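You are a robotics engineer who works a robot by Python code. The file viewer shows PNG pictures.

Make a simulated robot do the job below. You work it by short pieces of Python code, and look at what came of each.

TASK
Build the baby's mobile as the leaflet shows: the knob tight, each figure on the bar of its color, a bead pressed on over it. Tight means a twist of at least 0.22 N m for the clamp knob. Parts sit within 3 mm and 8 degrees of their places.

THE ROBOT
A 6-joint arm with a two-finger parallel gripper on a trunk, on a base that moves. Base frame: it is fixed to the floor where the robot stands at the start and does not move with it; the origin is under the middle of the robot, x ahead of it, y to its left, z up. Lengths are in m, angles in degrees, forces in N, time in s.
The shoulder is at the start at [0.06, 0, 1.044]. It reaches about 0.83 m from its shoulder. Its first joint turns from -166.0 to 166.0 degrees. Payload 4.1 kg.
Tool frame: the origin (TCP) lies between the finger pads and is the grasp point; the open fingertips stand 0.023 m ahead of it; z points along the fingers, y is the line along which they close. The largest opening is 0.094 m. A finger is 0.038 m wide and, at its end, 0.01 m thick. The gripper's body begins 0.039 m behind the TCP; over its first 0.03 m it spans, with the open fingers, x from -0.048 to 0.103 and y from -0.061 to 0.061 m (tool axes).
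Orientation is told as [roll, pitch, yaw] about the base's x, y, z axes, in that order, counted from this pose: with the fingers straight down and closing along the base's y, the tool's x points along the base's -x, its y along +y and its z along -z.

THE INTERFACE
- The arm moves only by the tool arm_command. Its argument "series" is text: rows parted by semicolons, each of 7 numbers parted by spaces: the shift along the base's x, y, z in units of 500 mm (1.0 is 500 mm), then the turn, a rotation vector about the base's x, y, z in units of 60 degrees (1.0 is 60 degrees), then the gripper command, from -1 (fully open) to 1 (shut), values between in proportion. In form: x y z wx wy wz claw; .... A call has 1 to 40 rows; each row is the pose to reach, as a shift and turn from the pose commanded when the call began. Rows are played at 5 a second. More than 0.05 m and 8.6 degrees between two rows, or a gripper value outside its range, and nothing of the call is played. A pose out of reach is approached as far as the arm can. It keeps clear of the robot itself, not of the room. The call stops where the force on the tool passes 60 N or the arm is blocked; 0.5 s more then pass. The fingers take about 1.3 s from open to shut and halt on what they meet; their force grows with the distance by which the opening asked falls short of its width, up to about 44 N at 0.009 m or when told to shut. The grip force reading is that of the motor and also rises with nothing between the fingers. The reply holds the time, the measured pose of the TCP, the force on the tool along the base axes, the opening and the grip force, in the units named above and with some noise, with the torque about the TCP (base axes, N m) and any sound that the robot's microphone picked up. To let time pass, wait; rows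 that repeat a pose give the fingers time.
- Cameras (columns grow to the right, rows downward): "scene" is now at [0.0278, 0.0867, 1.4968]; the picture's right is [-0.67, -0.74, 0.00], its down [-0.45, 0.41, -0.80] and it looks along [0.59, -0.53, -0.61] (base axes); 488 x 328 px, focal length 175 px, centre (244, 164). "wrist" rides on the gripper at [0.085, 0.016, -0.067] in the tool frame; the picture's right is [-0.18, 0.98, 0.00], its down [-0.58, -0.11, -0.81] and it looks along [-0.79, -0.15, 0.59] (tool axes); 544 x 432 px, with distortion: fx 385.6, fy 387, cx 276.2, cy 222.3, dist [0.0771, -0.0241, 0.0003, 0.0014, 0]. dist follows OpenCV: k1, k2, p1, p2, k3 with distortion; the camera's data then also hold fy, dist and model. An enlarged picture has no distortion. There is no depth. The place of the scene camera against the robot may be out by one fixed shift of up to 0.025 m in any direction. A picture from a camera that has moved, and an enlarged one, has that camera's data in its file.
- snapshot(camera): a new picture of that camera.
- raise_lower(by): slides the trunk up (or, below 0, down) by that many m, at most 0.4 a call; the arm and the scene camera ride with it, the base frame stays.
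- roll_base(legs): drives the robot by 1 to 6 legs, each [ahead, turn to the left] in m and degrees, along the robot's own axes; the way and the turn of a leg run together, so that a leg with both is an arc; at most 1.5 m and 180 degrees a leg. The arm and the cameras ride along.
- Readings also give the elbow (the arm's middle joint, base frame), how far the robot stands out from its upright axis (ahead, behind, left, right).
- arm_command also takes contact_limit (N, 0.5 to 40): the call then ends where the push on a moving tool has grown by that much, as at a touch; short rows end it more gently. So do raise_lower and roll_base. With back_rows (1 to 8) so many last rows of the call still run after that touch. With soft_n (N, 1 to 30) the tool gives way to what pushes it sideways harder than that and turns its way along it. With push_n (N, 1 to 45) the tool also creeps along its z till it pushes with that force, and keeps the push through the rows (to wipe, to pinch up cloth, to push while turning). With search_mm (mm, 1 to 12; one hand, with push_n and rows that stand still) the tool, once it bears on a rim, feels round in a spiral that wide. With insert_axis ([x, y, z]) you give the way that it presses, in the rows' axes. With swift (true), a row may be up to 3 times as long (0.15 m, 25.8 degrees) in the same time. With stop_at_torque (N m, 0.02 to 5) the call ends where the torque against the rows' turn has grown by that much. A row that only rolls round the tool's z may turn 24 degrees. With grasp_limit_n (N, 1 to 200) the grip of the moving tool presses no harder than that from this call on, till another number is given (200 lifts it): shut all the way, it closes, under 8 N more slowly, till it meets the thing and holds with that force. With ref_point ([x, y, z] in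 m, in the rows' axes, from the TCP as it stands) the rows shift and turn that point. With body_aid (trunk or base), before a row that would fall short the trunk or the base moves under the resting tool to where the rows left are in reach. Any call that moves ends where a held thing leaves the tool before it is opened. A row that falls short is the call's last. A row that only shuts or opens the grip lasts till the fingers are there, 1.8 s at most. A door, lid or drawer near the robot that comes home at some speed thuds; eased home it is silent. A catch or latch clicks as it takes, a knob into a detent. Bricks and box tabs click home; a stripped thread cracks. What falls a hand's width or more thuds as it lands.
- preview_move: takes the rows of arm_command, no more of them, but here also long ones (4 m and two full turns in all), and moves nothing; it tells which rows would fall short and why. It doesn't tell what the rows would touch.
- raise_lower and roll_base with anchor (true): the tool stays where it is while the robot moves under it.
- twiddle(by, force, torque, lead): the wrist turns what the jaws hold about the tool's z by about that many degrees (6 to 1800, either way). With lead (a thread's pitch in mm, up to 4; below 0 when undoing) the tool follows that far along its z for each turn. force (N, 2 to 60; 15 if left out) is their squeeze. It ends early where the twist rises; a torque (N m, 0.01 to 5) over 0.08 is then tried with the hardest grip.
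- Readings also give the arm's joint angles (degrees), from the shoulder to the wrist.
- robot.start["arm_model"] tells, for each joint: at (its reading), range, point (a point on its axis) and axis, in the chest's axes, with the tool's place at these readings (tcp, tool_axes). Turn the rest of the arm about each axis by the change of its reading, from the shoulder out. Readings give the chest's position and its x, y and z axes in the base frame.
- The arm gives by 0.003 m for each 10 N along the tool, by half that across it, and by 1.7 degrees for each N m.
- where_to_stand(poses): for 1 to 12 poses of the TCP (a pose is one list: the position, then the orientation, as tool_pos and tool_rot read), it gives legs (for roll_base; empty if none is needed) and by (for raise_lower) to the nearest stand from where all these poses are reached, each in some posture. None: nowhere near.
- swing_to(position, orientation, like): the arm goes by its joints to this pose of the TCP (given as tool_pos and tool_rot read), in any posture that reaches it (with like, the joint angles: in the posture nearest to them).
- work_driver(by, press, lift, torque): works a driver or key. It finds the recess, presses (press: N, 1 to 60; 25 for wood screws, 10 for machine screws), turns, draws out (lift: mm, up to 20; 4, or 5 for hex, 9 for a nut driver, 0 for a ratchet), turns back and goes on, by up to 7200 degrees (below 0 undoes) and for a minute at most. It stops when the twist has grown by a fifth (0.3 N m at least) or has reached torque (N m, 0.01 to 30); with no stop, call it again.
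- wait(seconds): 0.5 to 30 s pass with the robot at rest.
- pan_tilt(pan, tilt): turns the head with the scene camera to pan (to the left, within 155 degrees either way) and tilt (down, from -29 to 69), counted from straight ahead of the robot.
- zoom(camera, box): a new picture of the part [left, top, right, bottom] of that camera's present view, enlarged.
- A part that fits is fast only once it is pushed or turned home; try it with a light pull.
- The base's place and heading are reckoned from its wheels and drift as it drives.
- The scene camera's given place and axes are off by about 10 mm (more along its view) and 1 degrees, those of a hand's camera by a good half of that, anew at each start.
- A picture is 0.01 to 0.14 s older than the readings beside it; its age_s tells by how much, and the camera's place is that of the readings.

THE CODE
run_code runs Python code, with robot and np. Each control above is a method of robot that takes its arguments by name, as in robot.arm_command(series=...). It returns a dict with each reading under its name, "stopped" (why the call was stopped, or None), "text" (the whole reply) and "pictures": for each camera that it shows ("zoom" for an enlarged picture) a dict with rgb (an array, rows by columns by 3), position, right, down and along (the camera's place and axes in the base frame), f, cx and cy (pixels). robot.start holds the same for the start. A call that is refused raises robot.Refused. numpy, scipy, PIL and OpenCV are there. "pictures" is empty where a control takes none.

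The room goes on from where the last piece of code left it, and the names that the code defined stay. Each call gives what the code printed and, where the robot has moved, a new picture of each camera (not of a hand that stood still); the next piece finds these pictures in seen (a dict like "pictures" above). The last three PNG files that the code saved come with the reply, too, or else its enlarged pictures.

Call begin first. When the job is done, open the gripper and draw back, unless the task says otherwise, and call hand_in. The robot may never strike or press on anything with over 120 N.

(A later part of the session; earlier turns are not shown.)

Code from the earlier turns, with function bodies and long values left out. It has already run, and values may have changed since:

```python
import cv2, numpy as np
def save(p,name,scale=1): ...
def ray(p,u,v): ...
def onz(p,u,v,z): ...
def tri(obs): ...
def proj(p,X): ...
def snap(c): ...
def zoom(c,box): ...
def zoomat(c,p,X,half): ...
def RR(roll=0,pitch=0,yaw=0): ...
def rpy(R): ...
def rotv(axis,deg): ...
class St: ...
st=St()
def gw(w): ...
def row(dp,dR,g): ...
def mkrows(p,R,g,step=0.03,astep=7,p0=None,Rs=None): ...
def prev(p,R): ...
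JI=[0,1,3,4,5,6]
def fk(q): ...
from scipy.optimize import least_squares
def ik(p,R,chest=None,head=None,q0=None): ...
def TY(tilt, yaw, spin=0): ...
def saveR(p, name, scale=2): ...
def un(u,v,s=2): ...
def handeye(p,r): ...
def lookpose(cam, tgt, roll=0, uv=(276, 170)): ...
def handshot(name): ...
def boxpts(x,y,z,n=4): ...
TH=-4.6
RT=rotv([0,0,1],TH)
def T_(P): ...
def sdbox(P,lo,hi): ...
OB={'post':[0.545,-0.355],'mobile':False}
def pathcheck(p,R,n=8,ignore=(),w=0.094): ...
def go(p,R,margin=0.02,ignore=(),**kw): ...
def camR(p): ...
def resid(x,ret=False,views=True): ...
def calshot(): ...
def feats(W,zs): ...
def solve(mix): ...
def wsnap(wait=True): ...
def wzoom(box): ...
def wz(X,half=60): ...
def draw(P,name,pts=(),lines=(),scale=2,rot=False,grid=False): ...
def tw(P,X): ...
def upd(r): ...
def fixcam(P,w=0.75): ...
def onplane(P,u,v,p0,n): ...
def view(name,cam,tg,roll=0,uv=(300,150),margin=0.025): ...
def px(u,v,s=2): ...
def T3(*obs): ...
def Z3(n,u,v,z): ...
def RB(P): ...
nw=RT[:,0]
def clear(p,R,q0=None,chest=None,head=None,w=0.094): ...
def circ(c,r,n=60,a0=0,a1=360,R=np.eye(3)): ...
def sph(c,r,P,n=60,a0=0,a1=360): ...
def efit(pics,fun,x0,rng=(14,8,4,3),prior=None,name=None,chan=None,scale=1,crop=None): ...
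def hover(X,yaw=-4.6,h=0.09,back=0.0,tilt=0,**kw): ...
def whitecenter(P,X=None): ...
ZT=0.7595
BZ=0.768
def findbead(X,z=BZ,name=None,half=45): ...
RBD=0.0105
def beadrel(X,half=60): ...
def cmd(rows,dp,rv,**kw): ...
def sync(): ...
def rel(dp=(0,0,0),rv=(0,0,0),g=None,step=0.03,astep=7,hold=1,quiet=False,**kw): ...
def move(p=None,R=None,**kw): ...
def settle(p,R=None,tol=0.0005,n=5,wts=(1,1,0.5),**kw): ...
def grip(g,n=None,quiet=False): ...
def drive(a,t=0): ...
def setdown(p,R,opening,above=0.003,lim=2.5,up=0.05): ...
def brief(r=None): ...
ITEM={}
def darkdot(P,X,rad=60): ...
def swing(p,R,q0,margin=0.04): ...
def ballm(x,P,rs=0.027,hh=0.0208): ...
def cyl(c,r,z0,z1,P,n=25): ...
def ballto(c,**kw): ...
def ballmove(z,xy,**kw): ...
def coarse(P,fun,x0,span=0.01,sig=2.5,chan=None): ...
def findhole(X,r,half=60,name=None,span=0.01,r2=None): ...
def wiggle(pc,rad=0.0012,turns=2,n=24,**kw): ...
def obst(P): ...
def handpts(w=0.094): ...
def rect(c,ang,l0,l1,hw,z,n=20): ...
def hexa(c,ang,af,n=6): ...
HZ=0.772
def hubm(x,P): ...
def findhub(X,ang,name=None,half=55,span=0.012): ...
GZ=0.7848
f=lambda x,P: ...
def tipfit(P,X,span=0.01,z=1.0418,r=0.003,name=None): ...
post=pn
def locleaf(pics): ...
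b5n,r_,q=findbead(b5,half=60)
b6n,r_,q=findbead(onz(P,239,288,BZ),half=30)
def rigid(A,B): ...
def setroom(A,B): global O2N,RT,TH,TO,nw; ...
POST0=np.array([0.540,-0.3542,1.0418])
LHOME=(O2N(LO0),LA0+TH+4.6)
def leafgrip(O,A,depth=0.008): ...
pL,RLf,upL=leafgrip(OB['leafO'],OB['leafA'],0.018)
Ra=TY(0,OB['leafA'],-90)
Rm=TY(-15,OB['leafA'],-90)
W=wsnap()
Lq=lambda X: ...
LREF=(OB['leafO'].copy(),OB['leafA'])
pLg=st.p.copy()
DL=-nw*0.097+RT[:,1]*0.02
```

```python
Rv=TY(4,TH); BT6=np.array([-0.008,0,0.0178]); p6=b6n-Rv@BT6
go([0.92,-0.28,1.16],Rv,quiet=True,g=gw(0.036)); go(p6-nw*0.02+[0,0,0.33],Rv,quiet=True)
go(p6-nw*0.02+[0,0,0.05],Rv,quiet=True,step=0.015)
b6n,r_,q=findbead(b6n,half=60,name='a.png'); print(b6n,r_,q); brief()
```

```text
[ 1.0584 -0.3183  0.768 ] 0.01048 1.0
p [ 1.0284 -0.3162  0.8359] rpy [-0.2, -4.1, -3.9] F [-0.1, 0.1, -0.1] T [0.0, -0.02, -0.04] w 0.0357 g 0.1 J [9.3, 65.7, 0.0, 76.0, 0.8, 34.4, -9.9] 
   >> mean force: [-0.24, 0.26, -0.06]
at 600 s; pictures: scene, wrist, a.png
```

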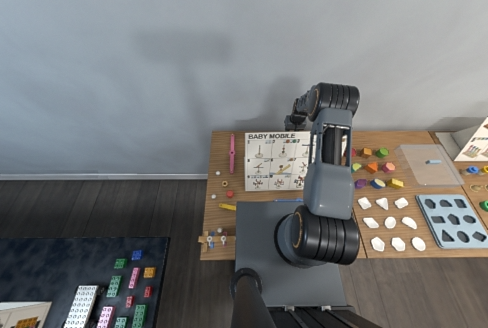

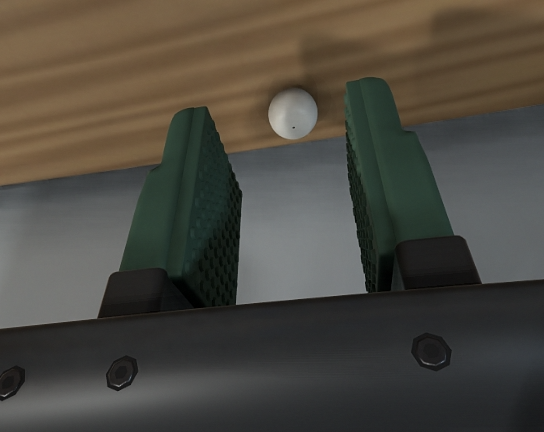

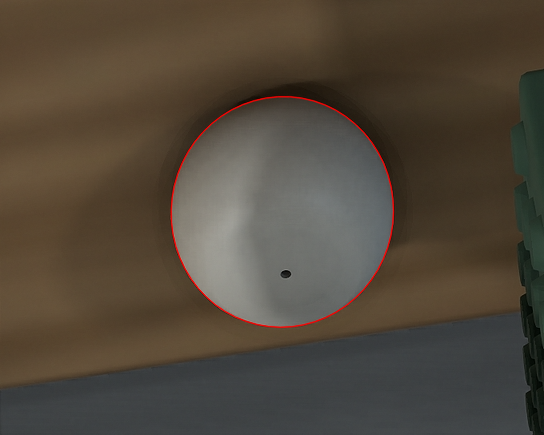

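```python
def centre_y(b,pz,Rv,tol=0.0005,n=6):
    for i in range(n):
        t,q=beadrel(b)
        if abs(t[1])<tol: break
        rel(st.R[:,1]*t[1]*0.7,quiet=True)
    return t,q
p6=b6n-Rv@BT6
r=move(p6+[0,0,0.012],Rv,step=0.005,contact_limit=3,quiet=True); assert not r['stopped']
r=move(p6,Rv,step=0.002,contact_limit=3); assert not r['stopped']
print(centre_y(b6n,p6,Rv)); grip(1,12); hb6=st.p[2]
rel(-nw*0.012+[0,0,0.04],step=0.008,quiet=True); t,q=beadrel(st.p+st.R@BT6); print(t,q); draw(wz(st.p+st.R@t,70),'a.png',scale=1)
```

```text
p [ 1.0506 -0.3166  0.7847] rpy [0.3, -3.8, -3.8] F [-0.8, 0.0, 0.1] T [-0.03, -0.02, 0.01] w 0.0357 g 0.1 J [9.0, 76.9, 0.0, 62.6, 1.5, 36.6, -10.1] 
(array([-0.0235, -0.0004,  0.0198]), 0.48)
p [ 1.0506 -0.3182  0.7848] rpy [0.3, -4.0, -3.8] F [0.1, 0.1, 0.8] T [0.02, 0.02, -0.03] w 0.02 g 10.2 J [9.1, 77.0, 0.0, 62.5, 1.5, 36.7, -10.2] 
   >> mean force: [-0.08, 0.13, 0.09]
[-0.0226 -0.0009  0.0134] 0.58
at 609 s; pictures: scene, wrist, a.png
```

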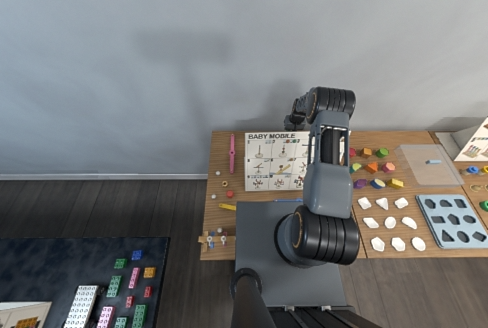

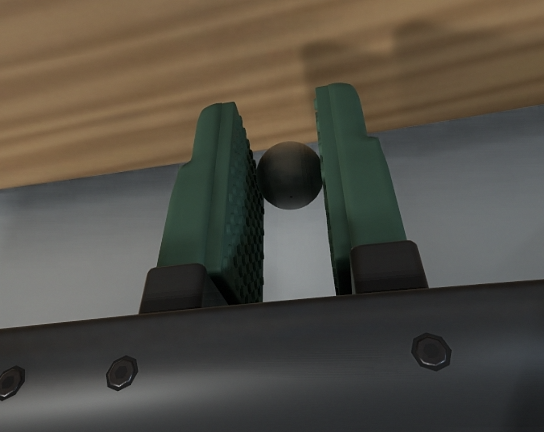

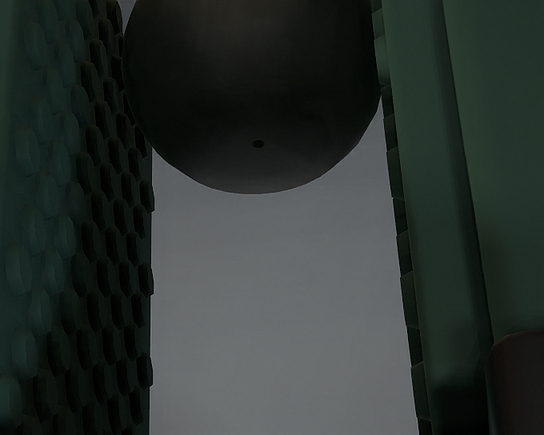

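```python
def beadrel(X,half=60,span=0.004,name=None):
    wsnap(); P=wz(X,half); f=lambda x,P:[sph(x,RBD,P)]
    x,q=efit([P],f,coarse(P,f,X,span),rng=(10,6,4,3),prior=[.002,.002,.002],name=name); return P['tR'].T@(x-P['tp']),q
def findbead(X,z=BZ,name=None,half=55,span=0.012):
    wsnap(); P=wz(X,half); f=lambda x,P:[sph([x[0],x[1],z],x[2],P)]
    x,q=efit([P],f,coarse(P,f,[X[0],X[1],RBD],span),name=name,prior=[1,1,1e-3]); return np.array([x[0],x[1],z]),round(float(x[2]),5),q
go(st.p+[-0.008,0,0.26],Rv,quiet=True,margin=0.01,step=0.02)
go([0.95,0.02,1.1],Rv,quiet=True); go([0.82,0.11,0.95],Rv,quiet=True)
tb6,q=beadrel(st.p+st.R@BT6); print(tb6,q)
spot=O2N([0.788,0.096,BZ]); print(spot,T_(spot))
go(spot-Rv@tb6+[0,0,0.05],Rv,quiet=True); W=wsnap(); draw(W,'a.png',pts=[spot*[1,1,0]+[0,0,ZT]],scale=1)
setdown(spot-Rv@tb6,Rv,0.036)
ITEM['b6'],r_,q=findbead(spot,name='b.png'); print(ITEM['b6'],r_,q)
```

```text
[-0.0072  0.      0.0171] 0.87
[0.7828 0.1047 0.768 ] [[0.3337 0.3168 0.768 ]]
p [0.7751 0.1059 0.7844] rpy [0.2, -4.0, -3.8] F [-0.7, 0.2, 0.5] T [0.01, -0.05, -0.01] w 0.02 g 9.8 J [-51.8, 60.6, 0.0, 106.0, -16.1, 11.2, 67.7] STOP stopped in row 10: the force on the tool changed by as much as was asked; the commanded po
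down at [0.7751 0.1059 0.7844] expected [0.7744 0.1052 0.7846] F [-0.7, 0.2, 0.5] True
[0.7835 0.1059 0.768 ] 0.01051 1.0
at 627 s; pictures: scene, wrist, a.png, b.png
```

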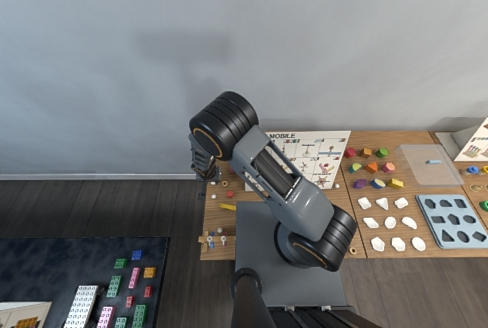

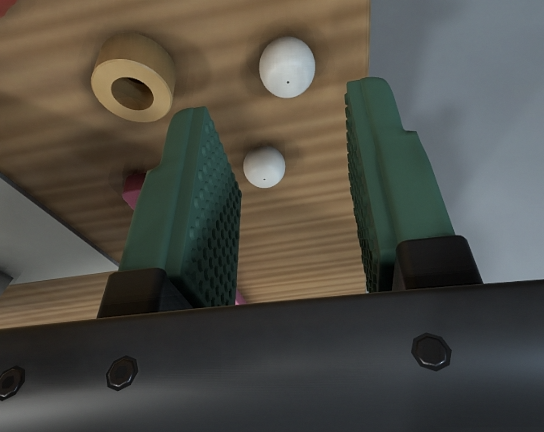

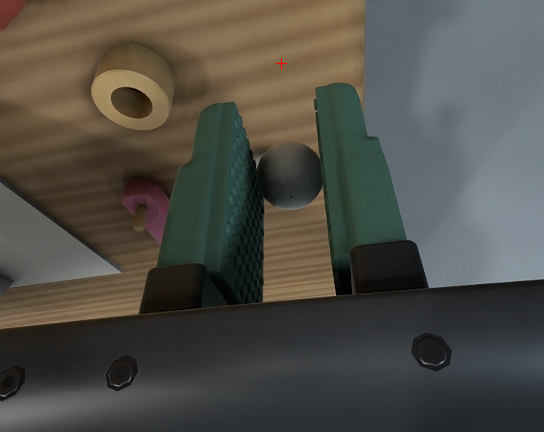

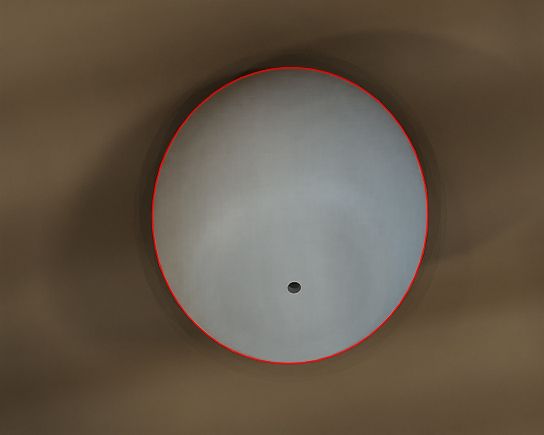

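```python
Rv=TY(0,TH); BT5=np.array([-0.005,0,0.0172])
go([0.9,0.08,0.98],Rv,quiet=True); go([1.0,0.05,0.98],Rv,quiet=True); go(b5n-Rv@BT5-nw*0.012+[0,0,0.16],Rv,quiet=True,margin=0.015)
go(b5n-Rv@BT5-nw*0.012+[0,0,0.045],Rv,quiet=True,step=0.015,margin=0.015)
b5n,r_,q=findbead(b5n); print(b5n,r_,q); assert q>0.85
p5=b5n-Rv@BT5
r=go(p5+[0,0,0.012],Rv,step=0.005,contact_limit=3,quiet=True,margin=0.008); assert not r['stopped']
r=move(p5,Rv,step=0.002,contact_limit=3,quiet=True); assert not r['stopped']
print(centre_y(b5n,p5,Rv)); grip(1,12)
rel(-nw*0.008+[0,0,0.06],step=0.01,quiet=True); tb5,q=beadrel(st.p+st.R@BT5); print(tb5,q)
spot=O2N([0.905,0.085,BZ])
go([1.03,0.06,0.86],Rv,quiet=True,margin=0.015); go(spot-Rv@tb5+[0,0,0.05],Rv,quiet=True)
setdown(spot-Rv@tb5,Rv,0.036)
ITEM['b5'],r_,q=findbead(spot,name='b.png'); print(ITEM['b5'],r_,q)
```

```text
[ 1.0583 -0.1197  0.768 ] 0.01047 1.0
(array([-0.0043,  0.    ,  0.0165]), 1.0)
p [ 1.0539 -0.12    0.7842] rpy [-0.1, -0.1, -3.6] F [0.1, 0.1, 0.8] T [-0.04, -0.03, 0.01] w 0.0196 g 8.5 J [-11.2, 78.2, 0.0, 59.8, -0.1, 42.0, 11.2] 
   >> mean force: [-0.16, 0.0, -0.1]
[-0.0045  0.0001  0.0163] 0.86
p [0.8964 0.0954 0.7844] rpy [-0.1, 0.3, -4.1] F [0.2, -0.2, 0.2] T [0.0, -0.01, 0.04] w 0.0196 g 7.8 J [-39.3, 68.5, 0.0, 82.9, 0.3, 28.9, 39.4] STOP stopped in row 6: the force on the tool changed by as much as was asked; the commanded pos
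down at [0.8964 0.0954 0.7844] expected [0.8955 0.0955 0.7843] F [0.2, -0.2, 0.2] True
[0.8999 0.0954 0.768 ] 0.01049 1.0
at 653 s; pictures: scene, wrist, b.png
```

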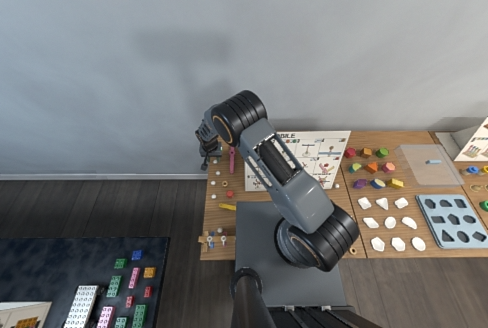

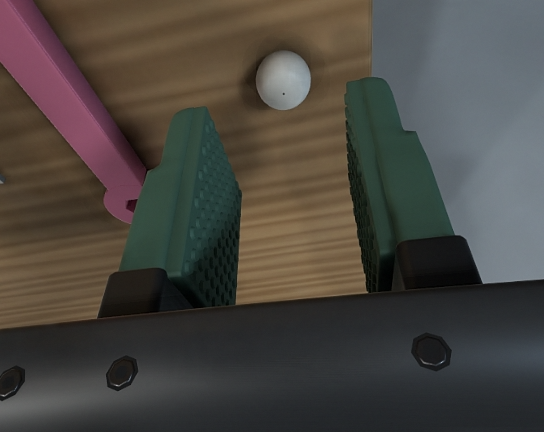

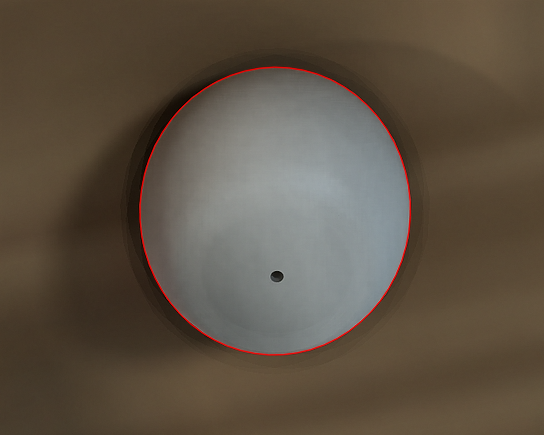

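```python
go([0.9,0.08,1.13],Rv,quiet=True); go([0.88,-0.2,1.15],TY(0,-60),quiet=True,g=gw(0.06))
pL,RLf,upL=leafgrip(OB['leafO'],OB['leafA'],0.018)
go(pL+upL*0.06,RLf,quiet=True,margin=0.01); go(pL,RLf,margin=0.008,step=0.005,contact_limit=3,quiet=True)
grip(1,30); pLg=st.p.copy()
pH,RH,_=leafgrip(LHOME[0],LHOME[1],0.018); print(pH-pL)
rel([0,0,0.007],step=0.002,quiet=True)
r=rel((pH-pL)*[1,1,0]-nw*0.003,rv=[0,0,LHOME[1]-OB['leafA']],step=0.005,contact_limit=5)
r=rel([0,0,pLg[2]-0.0008-st.c[2]],step=0.001,hold=3)
rel(g=gw(0.06),hold=3,quiet=True); OB['leafO']=LHOME[0].copy(); OB['leafA']=LHOME[1]
go(pH+[0.005,0,0.035],TY(-15,LHOME[1],-90),quiet=True,margin=0.008,step=0.005,astep=2); go(pH+[0,0,0.1],TY(0,LHOME[1],-90),quiet=True,margin=0.008,step=0.015)
go([0.78,-0.26,1.14],TY(0,-4),quiet=True,g=gw(0.048)); wsnap(); locleaf([wzoom([140,0,440,238])]); print(LHOME)
```

```text
p [ 0.8667 -0.2629  1.0082] rpy [-30.0, -0.1, -92.0] F [-0.1, 0.0, 0.1] T [0.0, 0.01, 0.01] w 0.0028 g 26.7 J [5.1, 36.7, 0.0, 101.3, -3.6, 71.9, 85.3] 
   >> mean force: [-0.03, -0.09, 0.17]
[ 0.0965 -0.0205  0.    ]
p [ 0.9603 -0.2827  1.0156] rpy [-30.0, 0.1, -92.0] F [0.0, 0.1, -3.4] T [0.0, -0.17, -0.01] w 0.0028 g 26.7 J [5.7, 50.7, 0.0, 73.6, -3.7, 85.6, 83.9] 
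p [ 0.9609 -0.2834  1.0087] rpy [-30.0, 0.0, -92.2] F [-0.5, -0.1, 1.8] T [0.0, -0.16, 0.0] w 0.0028 g 26.4 J [5.8, 51.6, 0.0, 73.2, -3.7, 85.0, 83.9] 
   >> mean force: [-0.91, 0.44, 2.68]
leaf [ 0.8278 -0.0682 -2.1498  0.    ] [418] 0.39
(array([ 0.8297, -0.0668,  0.7595]), np.float64(-2.3445528458599316))
at 684 s; pictures: scene, wrist, 870_zoom.png
```

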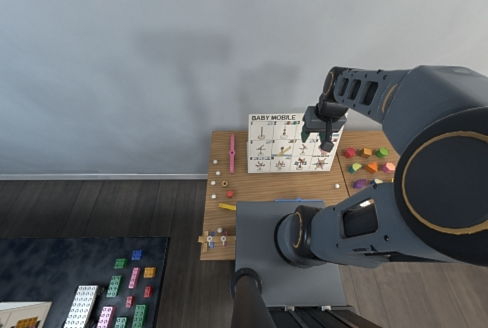

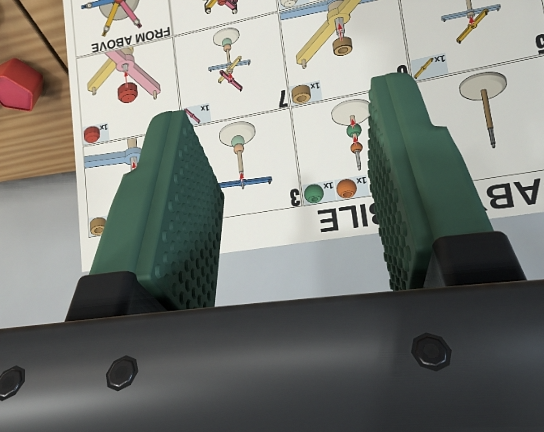

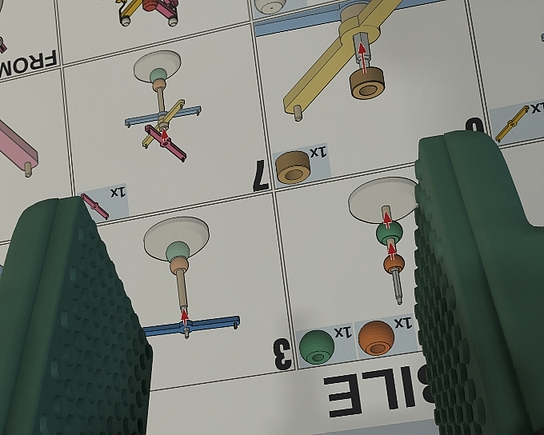

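```python
ph=O2N([0.9538,-0.0063,HZ]); Rv=TY(0,-3.4)
go([0.82,0.03,1.1],Rv,quiet=True); go(ph+[-0.03,0.005,0.08],Rv,quiet=True,margin=0.015)
ph,ang,dims,q=findhub(ph,-3.4,'a.png'); print(ph,ang,dims,q); assert q>0.85
Rb=TY(0,ang)
go([*ph[:2],0.82],Rb,quiet=True,margin=0.012); move([*ph[:2],GZ],Rb,quiet=True,step=0.01); print(settle([*ph[:2],GZ],Rb))
grip(1,20); rel([0,0,0.07],quiet=True,step=0.015)
go([0.80,0.02,0.86],Rb,quiet=True,margin=0.012); drive(-0.11)
go([0.70,-0.04,0.86],Rb,quiet=True); Rb2=TY(0,86); go([0.70,-0.04,0.86],Rb2,quiet=True)
tgt=np.array([0.745,-0.25,GZ]); go(tgt+[0,0,0.06],Rb2,quiet=True,margin=0.015,step=0.02)
setdown(tgt,Rb2,0.048,up=0.07); ITEM['pink']=(np.array([*tgt[:2],HZ]),86)
```

```text
[0.9493 0.0062 0.772 ] -3.39 [0.017  0.0124] 0.94
[ 0.32 -0.2  -0.12]
p [0.949  0.0062 0.785 ] rpy [0.2, 0.2, -3.4] F [0.0, -0.1, 0.0] T [-0.02, 0.0, 0.0] w 0.0337 g 17.1 J [-27.3, 68.6, 0.0, 82.5, 0.4, 29.0, 26.6] 
   >> mean force: [0.0, -0.08, 0.03]
drive None 699.9 [0.3254, -0.1806, -3.5] [0.3231, -0.1825, 1.159] -3.51
p [ 0.7464 -0.25    0.7852] rpy [0.1, -0.1, 85.9] F [0.7, 0.5, 0.7] T [-0.01, 0.02, 0.0] w 0.0337 g 16.6 J [6.5, 58.6, 0.0, 113.5, 0.2, 8.0, -96.1] STOP stopped in row 6: the force on the tool changed by as much as was asked; the commanded pos
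down at [ 0.7464 -0.25    0.7852] expected [ 0.745  -0.25    0.7848] F [0.7, 0.5, 0.7] True
at 712 s; pictures: scene, wrist, a.png
```

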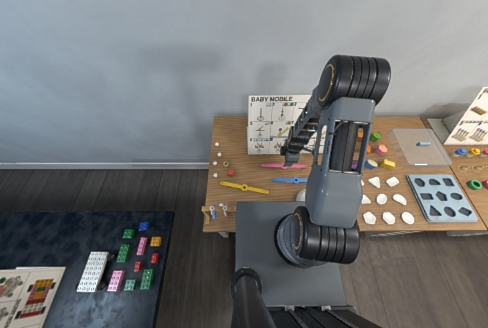

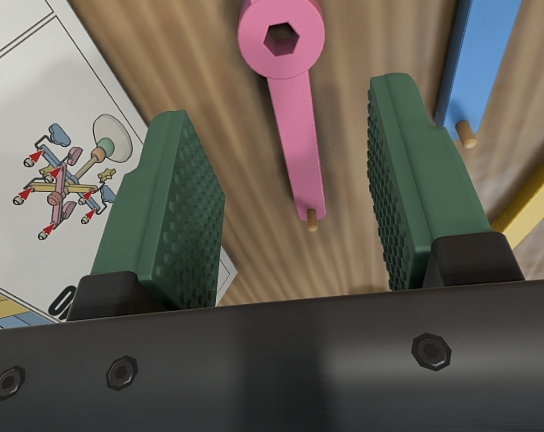

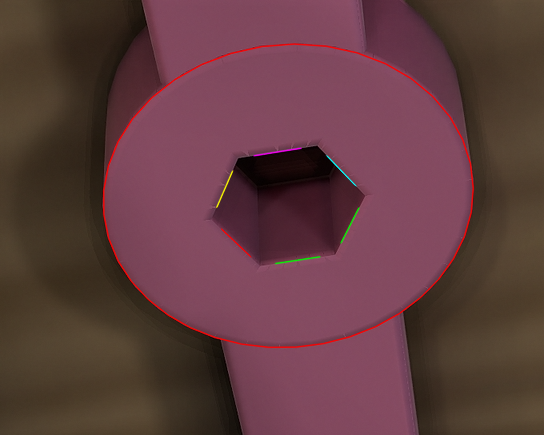

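```python
def pickbead(X,Rv,BT=np.array([0,0,0.0172]),n=12,margin=0.015,look=0.05,up=0.06,span=0.012):
    go(np.array(X)-Rv@BT+[0,0,look],Rv,quiet=True,g=gw(0.036),margin=margin,hold=2)
    X,r_,q=findbead(X,span=span); print('bead',X,r_,q); assert q>0.8 and abs(r_-RBD)<0.0004
    p=X-Rv@BT
    r=move(p+[0,0,0.012],Rv,step=0.01,quiet=True)
    r=move(p,Rv,step=0.003,contact_limit=4,quiet=True); assert not r['stopped']
    t,q=centre_y(X,p,Rv); grip(1,n,quiet=True)
    rel([0,0,up],step=0.015,quiet=True); tb,q2=beadrel(st.p+st.R@t); print('before',t,q,'held',tb,q2,'w',st.r['width']); return tb
def placebead(spot,Rv,tb,margin=0.015):
    spot=np.array([spot[0],spot[1],BZ]); go(spot-Rv@tb+[0,0,0.05],Rv,quiet=True,margin=margin)
    setdown(spot-Rv@tb,Rv,0.036); X,r_,q=findbead(spot); 
    P=wz(X+[0,0,0.008],40); d=onz(P,*darkdot(P,X+[0,0,0.0082]),0.7762)-X; print('placed',X,r_,q,'dot off',(d*1000).round(1)); return X
Rv=TY(0,TH)
go([0.74,-0.05,0.88],Rv,quiet=True)
tb=pickbead(O2N([0.84,0.065,BZ]),Rv,span=0.015); ITEM['b2']=placebead([0.73,-0.048],Rv,tb)
tb=pickbead(ITEM['b5'],Rv); ITEM['b5']=placebead([0.658,0.113],Rv,tb)
```

```text
bead [0.8349 0.0828 0.768 ] 0.01051 1.0
before [ 0.0004 -0.0003  0.0172] 1.0 held [0.0003 0.     0.0174] 0.9 w 0.0197
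p [ 0.7305 -0.0486  0.7856] rpy [0.0, 0.0, -3.7] F [0.7, 0.7, 0.9] T [0.0, -0.04, 0.01] w 0.0197 g 8.9 J [-25.3, 58.7, 0.0, 112.6, -0.1, 8.7, 25.6] STOP stopped in row 7: the force on the tool changed by as much as was asked; the commanded pos
down at [ 0.7305 -0.0486  0.7856] expected [ 0.7303 -0.0481  0.7854] F [0.7, 0.7, 0.9] True
placed [ 0.7309 -0.0485  0.768 ] 0.0105 1.0 dot off [-0.2  0.   8.2]
bead [0.9006 0.096  0.768 ] 0.01052 1.0
before [-0.0008 -0.0001  0.0178] 1.0 held [-0.0009  0.      0.0175] 0.9 w 0.0198
p [0.6567 0.1137 0.7853] rpy [0.1, 0.1, -4.2] F [0.0, -0.1, 0.6] T [-0.02, 0.02, -0.02] w 0.0198 g 8.5 J [-51.2, 60.5, 0.0, 105.8, 0.9, 13.6, 51.0] STOP stopped in row 9: the force on the tool changed by as much as was asked; the commanded pos
down at [0.6567 0.1137 0.7853] expected [0.6571 0.113  0.7855] F [0.0, -0.1, 0.6] True
placed [0.6575 0.1136 0.768 ] 0.0105 1.0 dot off [-0.2  0.1  8.2]
at 751 s; pictures: scene, wrist, 936_zoom.png, 944_zoom.png, 945_zoom.png
```

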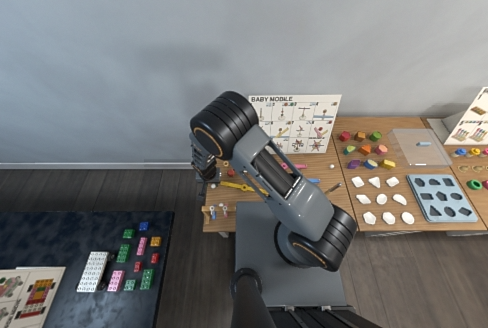

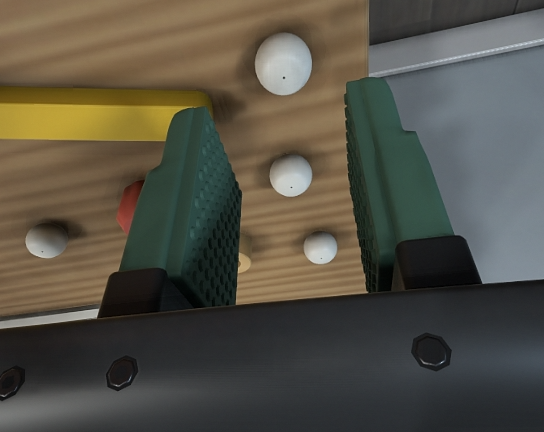

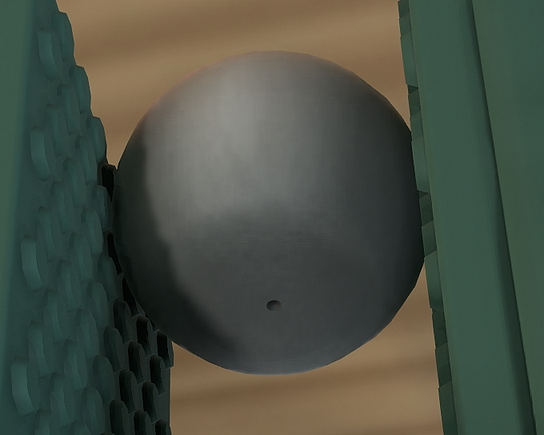

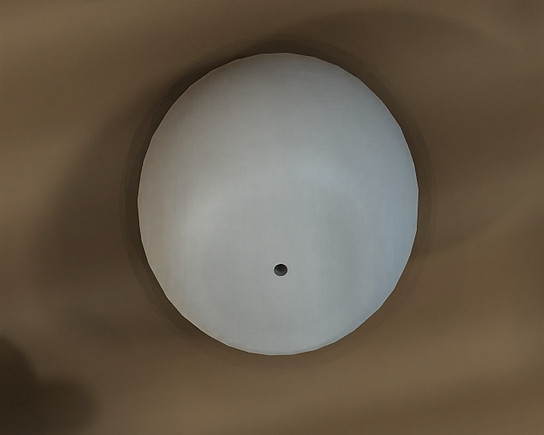

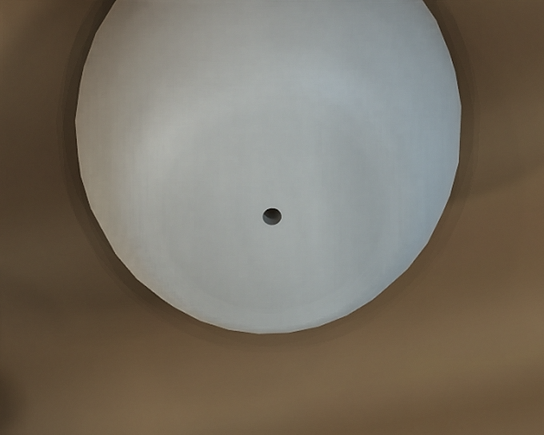

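```python
go([0.72,0.0,1.12],TY(0,TH),quiet=True); go([0.72,-0.2,1.14],TY(0,TH),quiet=True,g=gw(0.048)); drive(-0.16)
def measpost(yaws=(-20,60),name='a.png',hexz=1.026,ang0=79):
    global post
    PP=[]
    for yaw in yaws:
        go(post+[0,0,0.055]-rotv([0,0,1],yaw)@[0.04,0,0],TY(0,yaw),quiet=True,margin=0.015); wsnap(); PP.append(wz(post-[0,0,0.01],50))
    ts=[tipfit(P,post)[0] for P in PP]; print(ts)
    x,q=efit(PP,lambda x,P:[circ(x[:3],0.003)],np.mean(ts,0),rng=(10,6,3),prior=[1,1,0.0005]); print('tip',x,q)
    post=x.copy(); OB['post']=post[:2]; return PP
PP=measpost()
def hexedges(x,P,z0=1.012,z1=1.025):
    d=P['position'][:2]-x[:2]; a0=np.arctan2(d[1],d[0]); out=[]
    for k in range(6):
        a=x[2]+np.radians(30+60*k); da=abs((a-a0+np.pi)%(2*np.pi)-np.pi)
        out.append((da,np.c_[np.full(12,x[0]+x[3]*np.cos(a)),np.full(12,x[1]+x[3]*np.sin(a)),np.linspace(z0,z1,12)]))
    return out
save(np.hstack([draw(P,None,lines=[l for d,l in hexedges([*post[:2],np.radians(79),0.00693],P) if d<2.0],pts=[post],scale=1) for P in PP]),'a.png')
```

```text
drive None 757.6 [0.1648, -0.1738, -4.2] [0.1626, -0.1714, 1.1597] -3.65
[array([ 0.5414, -0.3451,  1.0418]), array([ 0.5408, -0.3445,  1.0418])]
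tip [ 0.5407 -0.3449  1.0424] 0.68
at 763 s; pictures: scene, wrist, a.png
```

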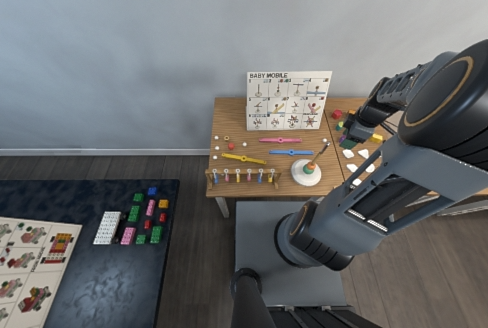

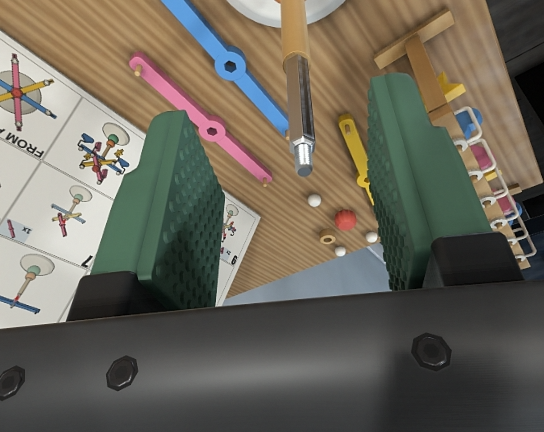

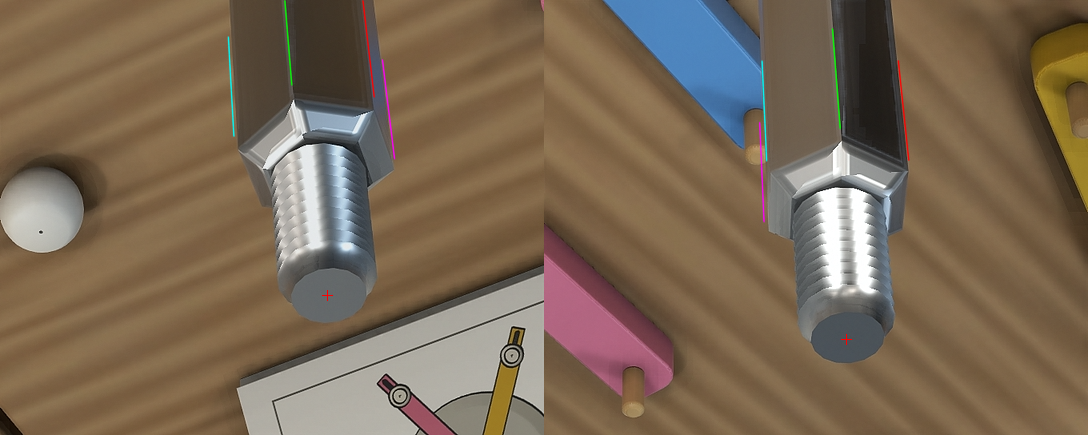

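```python
cs=[(0,169,293,99),(0,229,370,108),(0,289,396,163),(0,109,238,150),(1,229,297,141),(1,169,223,175),(1,289,364,170)]
def f(x):
    r=[]
    for i,a,u,v in cs:
        an=np.radians(a+x[0]); X=np.array([post[0]+x[1]*np.cos(an),post[1]+x[1]*np.sin(an),x[2]]); r+=list(proj(PP[i],X)[0]-(proj(PP[i],post)[0]-[(329,295),(302,338)][i])-[u,v])
    return r
s=least_squares(f,[0,0.0068,1.026],x_scale=[1,1e-3,1e-3]); print(s.x,np.round(s.fun,1)); HEX=79+s.x[0]
bh,ang=ITEM['blue']; Rb=TY(0,ang+0.5)
go([0.66,-0.33,1.13],Rb,quiet=True); go(bh+[0.005,-0.03,0.08],Rb,quiet=True,margin=0.015)
bh,ang,dims,q=findhub(bh+[0,0.005,0],ang+0.5,'a.png'); print(bh,ang,dims,q); assert q>0.85
def pickhub(bh,ang,n=20,gz=GZ):
    Rb=TY(0,ang)
    go([*bh[:2],0.82],Rb,quiet=True,margin=0.012,g=gw(0.048)); move([*bh[:2],gz],Rb,quiet=True,step=0.01); print(settle([*bh[:2],gz],Rb))
    grip(1,n,quiet=True); th=st.R.T@(bh-st.p); rel([0,0,0.05],quiet=True,step=0.015); return th
def hubrel(th,name=None):
    wsnap(); X=st.p+st.R@th; P=wz(X,85); a0=np.radians(rpy(st.R)[2])
    f=lambda x,P:[circ(x[:3],0.017,30,np.degrees(a0)-55,np.degrees(a0)+55),circ(x[:3],0.017,30,np.degrees(a0)+125,np.degrees(a0)+235)]+hexa(x[:3],x[3],0.0124)
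    x,q=efit([P],f,coarse(P,f,[*X,a0],0.003),rng=(10,6,4,3),prior=[1,1,2e-5,1],name=name)
    return P['tR'].T@(x[:3]-P['tp']),round(float(np.degrees(x[3])-rpy(P['tR'])[2]),2),q
th=pickhub(bh,ang); print(th); th,da,q=hubrel(th,'b.png'); print(th,da,q)
```

```text
[-18.6383  -0.0044   1.0199] [ 16.5  49.1 -14.5  19.2 -36.9 -77.1  28.3 -21.2 -27.5  45.5  15.  -17.1
 -44.9   8.9]
[ 0.6633 -0.2939  0.772 ] 85.25 [0.0171 0.0124] 0.99
[0.47 0.16 1.1 ]
[-0.0001  0.0003  0.0129]
[0.0002 0.     0.0124] 0.29 0.86
at 776 s; pictures: scene, wrist, a.png, b.png
```

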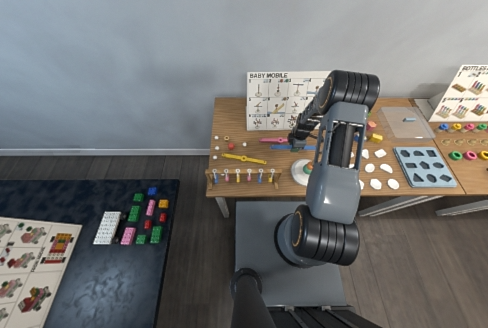

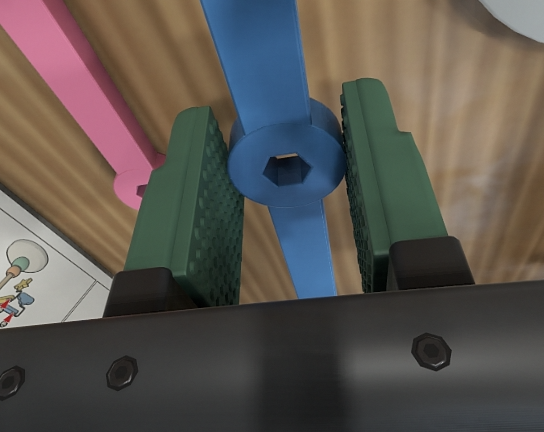

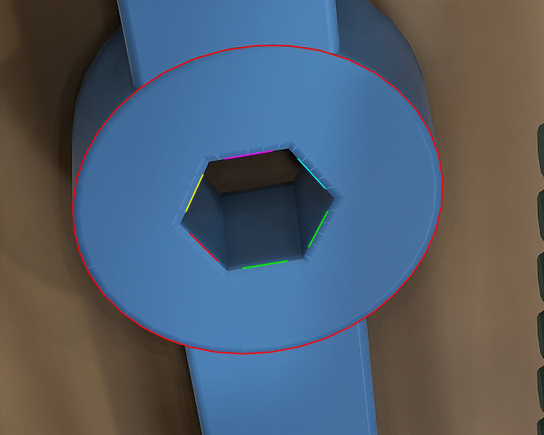

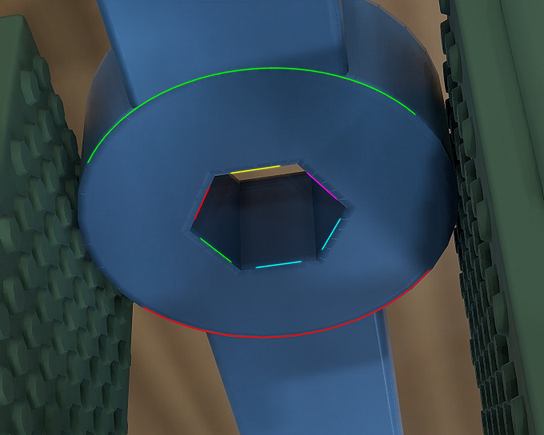

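```python
cs=[(0,169,293,99),(0,109,370,108),(0,49,396,163),(0,229,238,150),(1,229,297,141),(1,289,223,175),(1,169,364,170)]
s=least_squares(f,[0,0.0068,1.026],x_scale=[1,1e-3,1e-3]); print(s.x,np.round(s.fun,1)); HEX=79+s.x[0]; assert abs(s.x[0])<3
Rb=TY(0,HEX-da)
def hubat(zb): return np.array([*post[:2],zb+0.0125])-Rb@th    # zb: height of the bar's underside
go([*st.p[:2],1.10],st.R,quiet=True,margin=0.015); go(hubat(1.07),Rb,quiet=True,margin=0.01)
move(hubat(1.046),Rb,quiet=True,step=0.01); print(settle(hubat(1.046),Rb))
r=move(hubat(1.0295),Rb,step=0.002,contact_limit=3)
wsnap(); X=st.p+st.R@th; P=wz(X,50); draw(P,'a.png',pts=[post,X],scale=1); print(X-post)
```

```text
[2.179  0.0067 1.0263] [-1.4 -0.   2.2  0.  -1.1  3.8 -0.1 -0.3 -3.4 -0.5  0.9 -1.6 -2.3 -1. ]
[ 0.32  0.02 -0.17]
p [ 0.5411 -0.3447  1.0555] rpy [0.1, -0.3, 80.7] F [0.3, -0.3, -0.7] T [-0.03, -0.01, -0.01] w 0.0339 g 17.2 J [24.5, 13.0, 0.0, 124.2, 0.4, 43.0, -109.2] 
[0.0003 0.0001 0.0007]
at 785 s; pictures: scene, wrist, a.png
```

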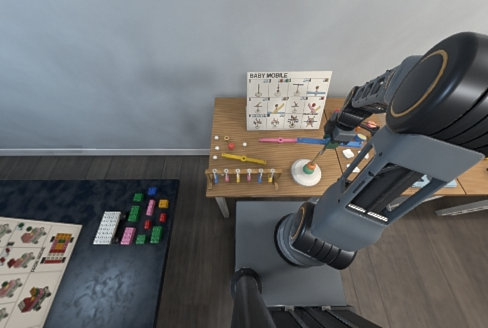

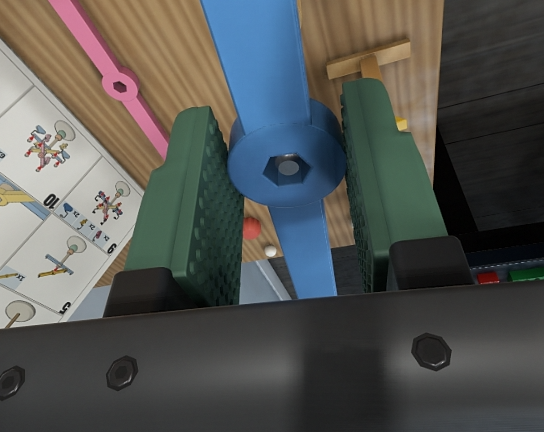

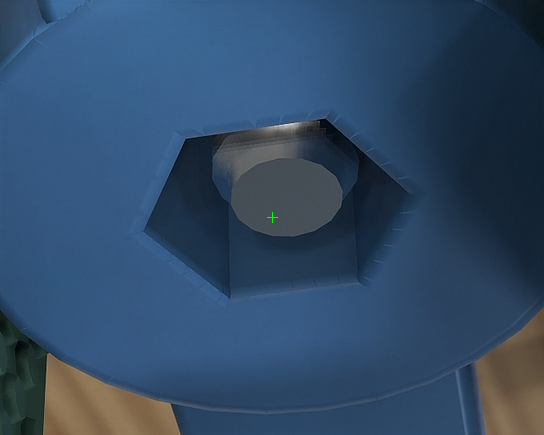

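```python
def zb(): return (st.p+st.R@th)[2]-0.0125
r=rel([0,0,-0.012],step=0.0007,contact_limit=4); print(zb())
if not r['stopped']:
    r=rel([0,0,0.9855-zb()],step=0.002,contact_limit=4); print(zb(), 'tip in tool',st.R.T@(post-st.p))
```

```text
p [ 0.5402 -0.3441  1.0429] rpy [0.0, -0.3, 80.7] F [-0.2, 0.6, -0.3] T [0.0, -0.02, 0.0] w 0.0339 g 17.1 J [24.5, 14.5, 0.0, 124.9, 0.5, 40.8, -109.3] 
1.017980159846721
p [ 0.541  -0.3451  1.0105] rpy [0.0, -0.4, 80.8] F [-1.4, 2.2, 0.2] T [0.03, -0.02, -0.02] w 0.0339 g 17.2 J [24.6, 19.2, 0.0, 125.5, 0.6, 35.5, -109.5] 
0.9856415507104181 tip in tool [-0.0003  0.0003 -0.0319]
at 793 s; pictures: scene, wrist
```

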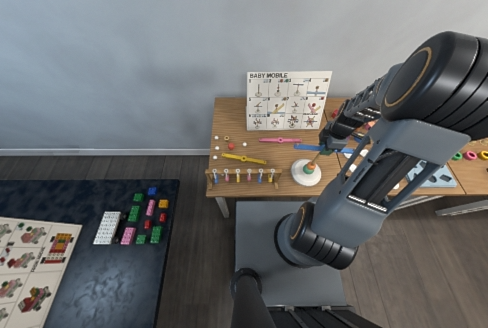

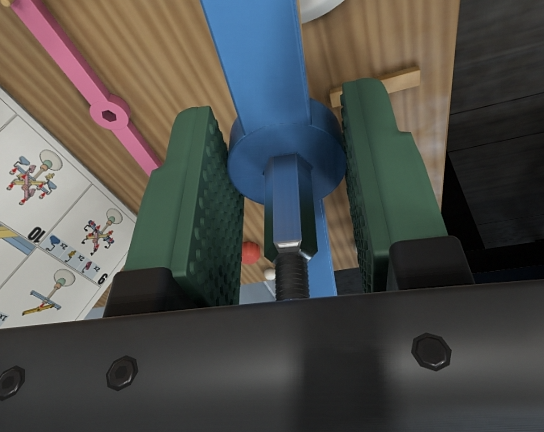

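```python
r=rel([0,0,-0.004],step=0.001,contact_limit=3)
rel(g=gw(0.05),hold=4); rel([0,0,0.08],quiet=True,step=0.015)
def stackview(yaw,z=1.0,name='a.png',half=75,back=0.075):
    go(np.array([*post[:2],1.095])-rotv([0,0,1],yaw)@[back,0,0],TY(0,yaw),quiet=True,margin=0.012,g=-1); wsnap(); return wz([*post[:2],z],half)
P=stackview(0,0.98)
draw(P,'a.png',lines=[circ([*post[:2],0.9603+0.0125],0.017)],scale=1)
```

```text
p [ 0.541  -0.3451  1.0061] rpy [0.0, -0.4, 80.9] F [-0.1, 0.8, -0.2] T [0.0, 0.03, -0.05] w 0.0339 g 17.3 J [24.6, 19.9, 0.0, 125.6, 0.5, 34.7, -109.4] 
p [ 0.54   -0.3446  1.0058] rpy [-0.1, 0.2, 80.7] F [-1.4, 0.9, 0.0] T [0.0, 0.04, 0.01] w 0.0494 g 0.1 J [24.4, 19.7, 0.0, 126.0, -0.3, 34.3, -108.6] 
   >> mean force: [0.35, 0.23, 0.18]
at 801 s; pictures: scene, wrist, a.png
```

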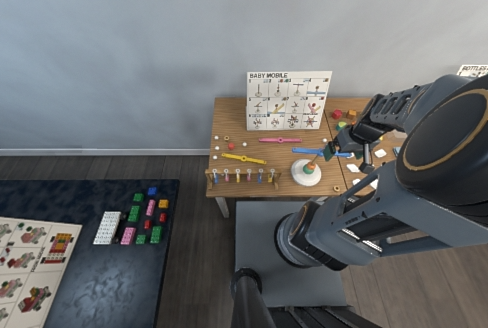

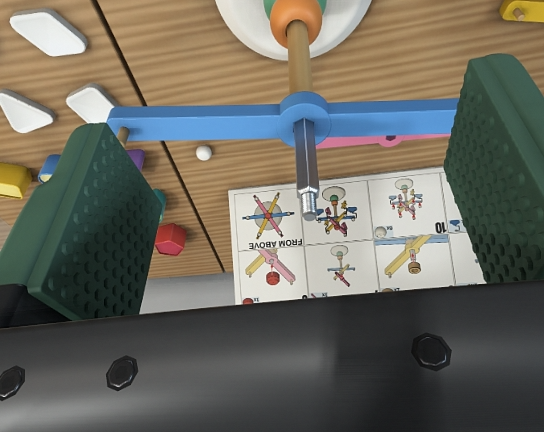

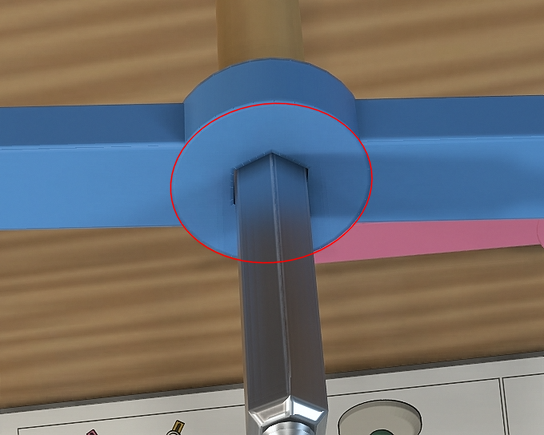

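```python
setroom([POST0,[0.7247,0.0174,0]],[post,O2N([0.7247,0.0174,0])+[0.002,0.003,0]])
_obst2=obst; OB['bars']=[(HEX,0.9603)]; OB['knob']=False; OB['hung']=[]
def obst(P):
    d=_obst2(P); r=[np.full(len(P),9.)]
    for a,z in OB['bars']:
        Q=(P-[*OB['post'],0])@rotv([0,0,1],a)
        r+=[sdbox(Q,[-0.119,-0.008,z],[0.119,0.008,z+0.0125]),sdbox(np.abs(Q),[0.105,-0.003,z],[0.113,0.003,z+0.025])]
    for a,z in OB['hung']:
        Q=(P-[*OB['post'],0])@rotv([0,0,1],a)
        r+=[sdbox(Q,[0.078,-0.0055,z-0.09],[0.142,0.0055,z-0.03]),sdbox(Q,[0.10,-0.002,z-0.03],[0.133,0.002,z+0.017])]
    if OB['knob']: r.append(np.hypot(np.maximum(np.linalg.norm(P[:,:2]-OB['post'],axis=1)-0.018,0),np.maximum(np.abs(P[:,2]-1.044)-0.012,0)))
    d['bars']=np.min(r,0); return d
def pickspacer(X,Rv,margin=0.015):
    go(np.array(X)+[0,0,0.06]+Rv[:,0]*0.01,Rv,quiet=True,g=gw(0.042),margin=margin,hold=2)
    X,r_,q=findhole(X,0.0074,name='a.png',span=0.012); print(X,r_,q); assert q>0.85
    p=np.array([*X[:2],0.7595+0.0085+0.023]); move(p+[0,0,0.02],Rv,quiet=True,step=0.015); move(p,Rv,quiet=True,step=0.005); print(settle(p,Rv))
    grip(1,18,quiet=True); ts=st.R.T@(X-st.p); rel([0,0,0.05],quiet=True,step=0.015)
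    wsnap(); X=st.p+st.R@ts; P=wz(X,75); f=lambda x,P:[circ([x[0],x[1],X[2]],x[2])]
    x,q=efit([P],f,coarse(P,f,[X[0],X[1],0.0074],0.003),rng=(8,4,3),name='b.png'); t=P['tR'].T@([x[0],x[1],X[2]]-P['tp']); print(ts,t,x[2],q,st.r['width']); return t
Rv=TY(0,-4)
go([0.62,-0.15,1.12],Rv,quiet=True); go([0.74,0.03,0.95],Rv,quiet=True)
ts=pickspacer(O2N([0.7804,0.0434,0.7765]),Rv)
```

```text
rigid 0.45 [-0.002  0.005  0.   ] 0.0001
[0.7723 0.0517 0.7765] 0.0074 1.0
[ 0.07 -0.59 -0.37]
[-0.0005 -0.0002  0.014 ] [-0.0008  0.0001  0.0141] 0.007378412775819141 0.98 0.0271
at 817 s; pictures: scene, wrist, a.png, b.png
```

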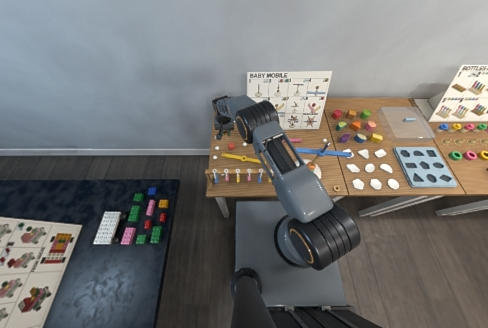

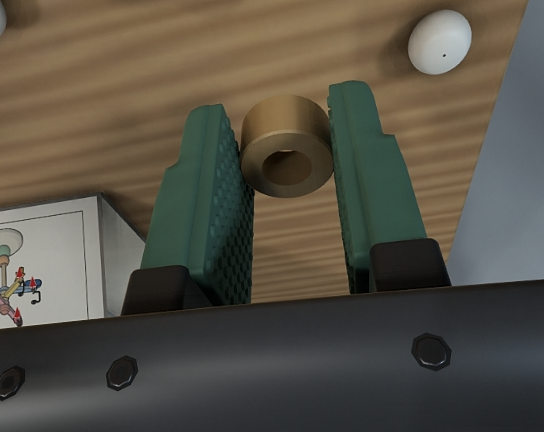

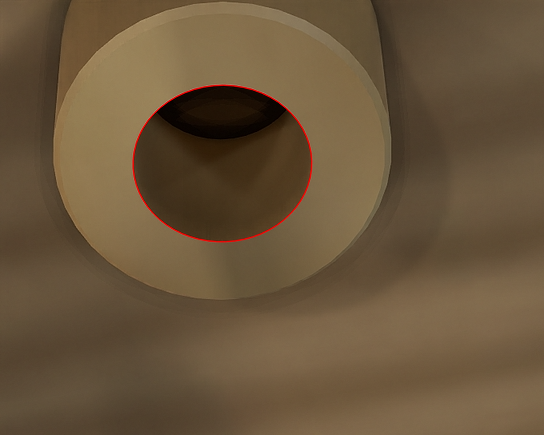

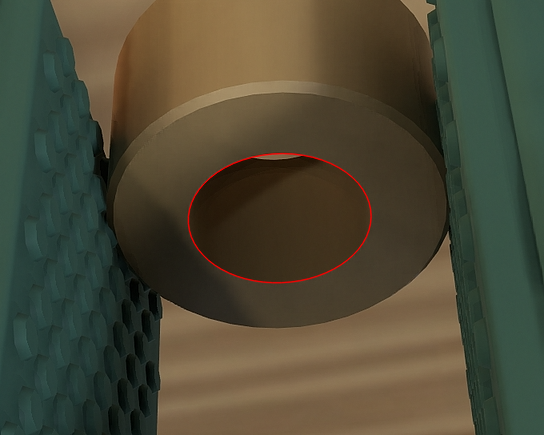

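```python
def placespacer(ts,Rv,zrest):
    at=lambda z: np.array([*post[:2],z+0.017])-Rv@ts
    zb=lambda:(st.p+st.R@ts)[2]-0.017
    go(at(1.065),Rv,quiet=True,margin=0.01); move(at(1.046),Rv,quiet=True,step=0.01); print(settle(at(1.046),Rv))
    r=move(at(1.031),Rv,step=0.002,contact_limit=3,quiet=True)
    if r['stopped']: return False
    r=rel([0,0,-0.012],step=0.0007,contact_limit=4,quiet=True); print(zb())
    if r['stopped']: return False
    zend=max(zrest-0.002,post[2]-0.036-(ts[2]+0.017))
    r=rel([0,0,zend+0.005-zb()],step=0.002,contact_limit=4,quiet=True)
    if r['stopped']: return False
    r=rel([0,0,-0.005],step=0.0007,contact_limit=3); print(zb(),'tip in tool',st.R.T@(post-st.p))
    rel(g=gw(0.044),hold=3,quiet=True); rel([0,0,0.08],quiet=True,step=0.015); return True
go([0.74,0.03,1.12],Rv,quiet=True); go([0.6,-0.25,1.12],Rv,quiet=True)
if placespacer(ts,Rv,0.9728):
    P=stackview(0,0.98); draw(P,'a.png',lines=[circ([*post[:2],0.9728+0.017],0.0139)],scale=1)
```

```text
[-0.13 -0.38 -0.17]
1.0194247022884952
p [ 0.5395 -0.3449  1.005 ] rpy [0.1, -0.2, -4.1] F [0.8, -0.6, 0.2] T [-0.01, 0.01, -0.01] w 0.0271 g 15.3 J [24.6, 19.8, 0.0, 126.1, 0.2, 34.0, -24.3] 
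0.9739021101388274 tip in tool [-0.0013  0.0001 -0.0374]
at 844 s; pictures: scene, wrist, a.png
```

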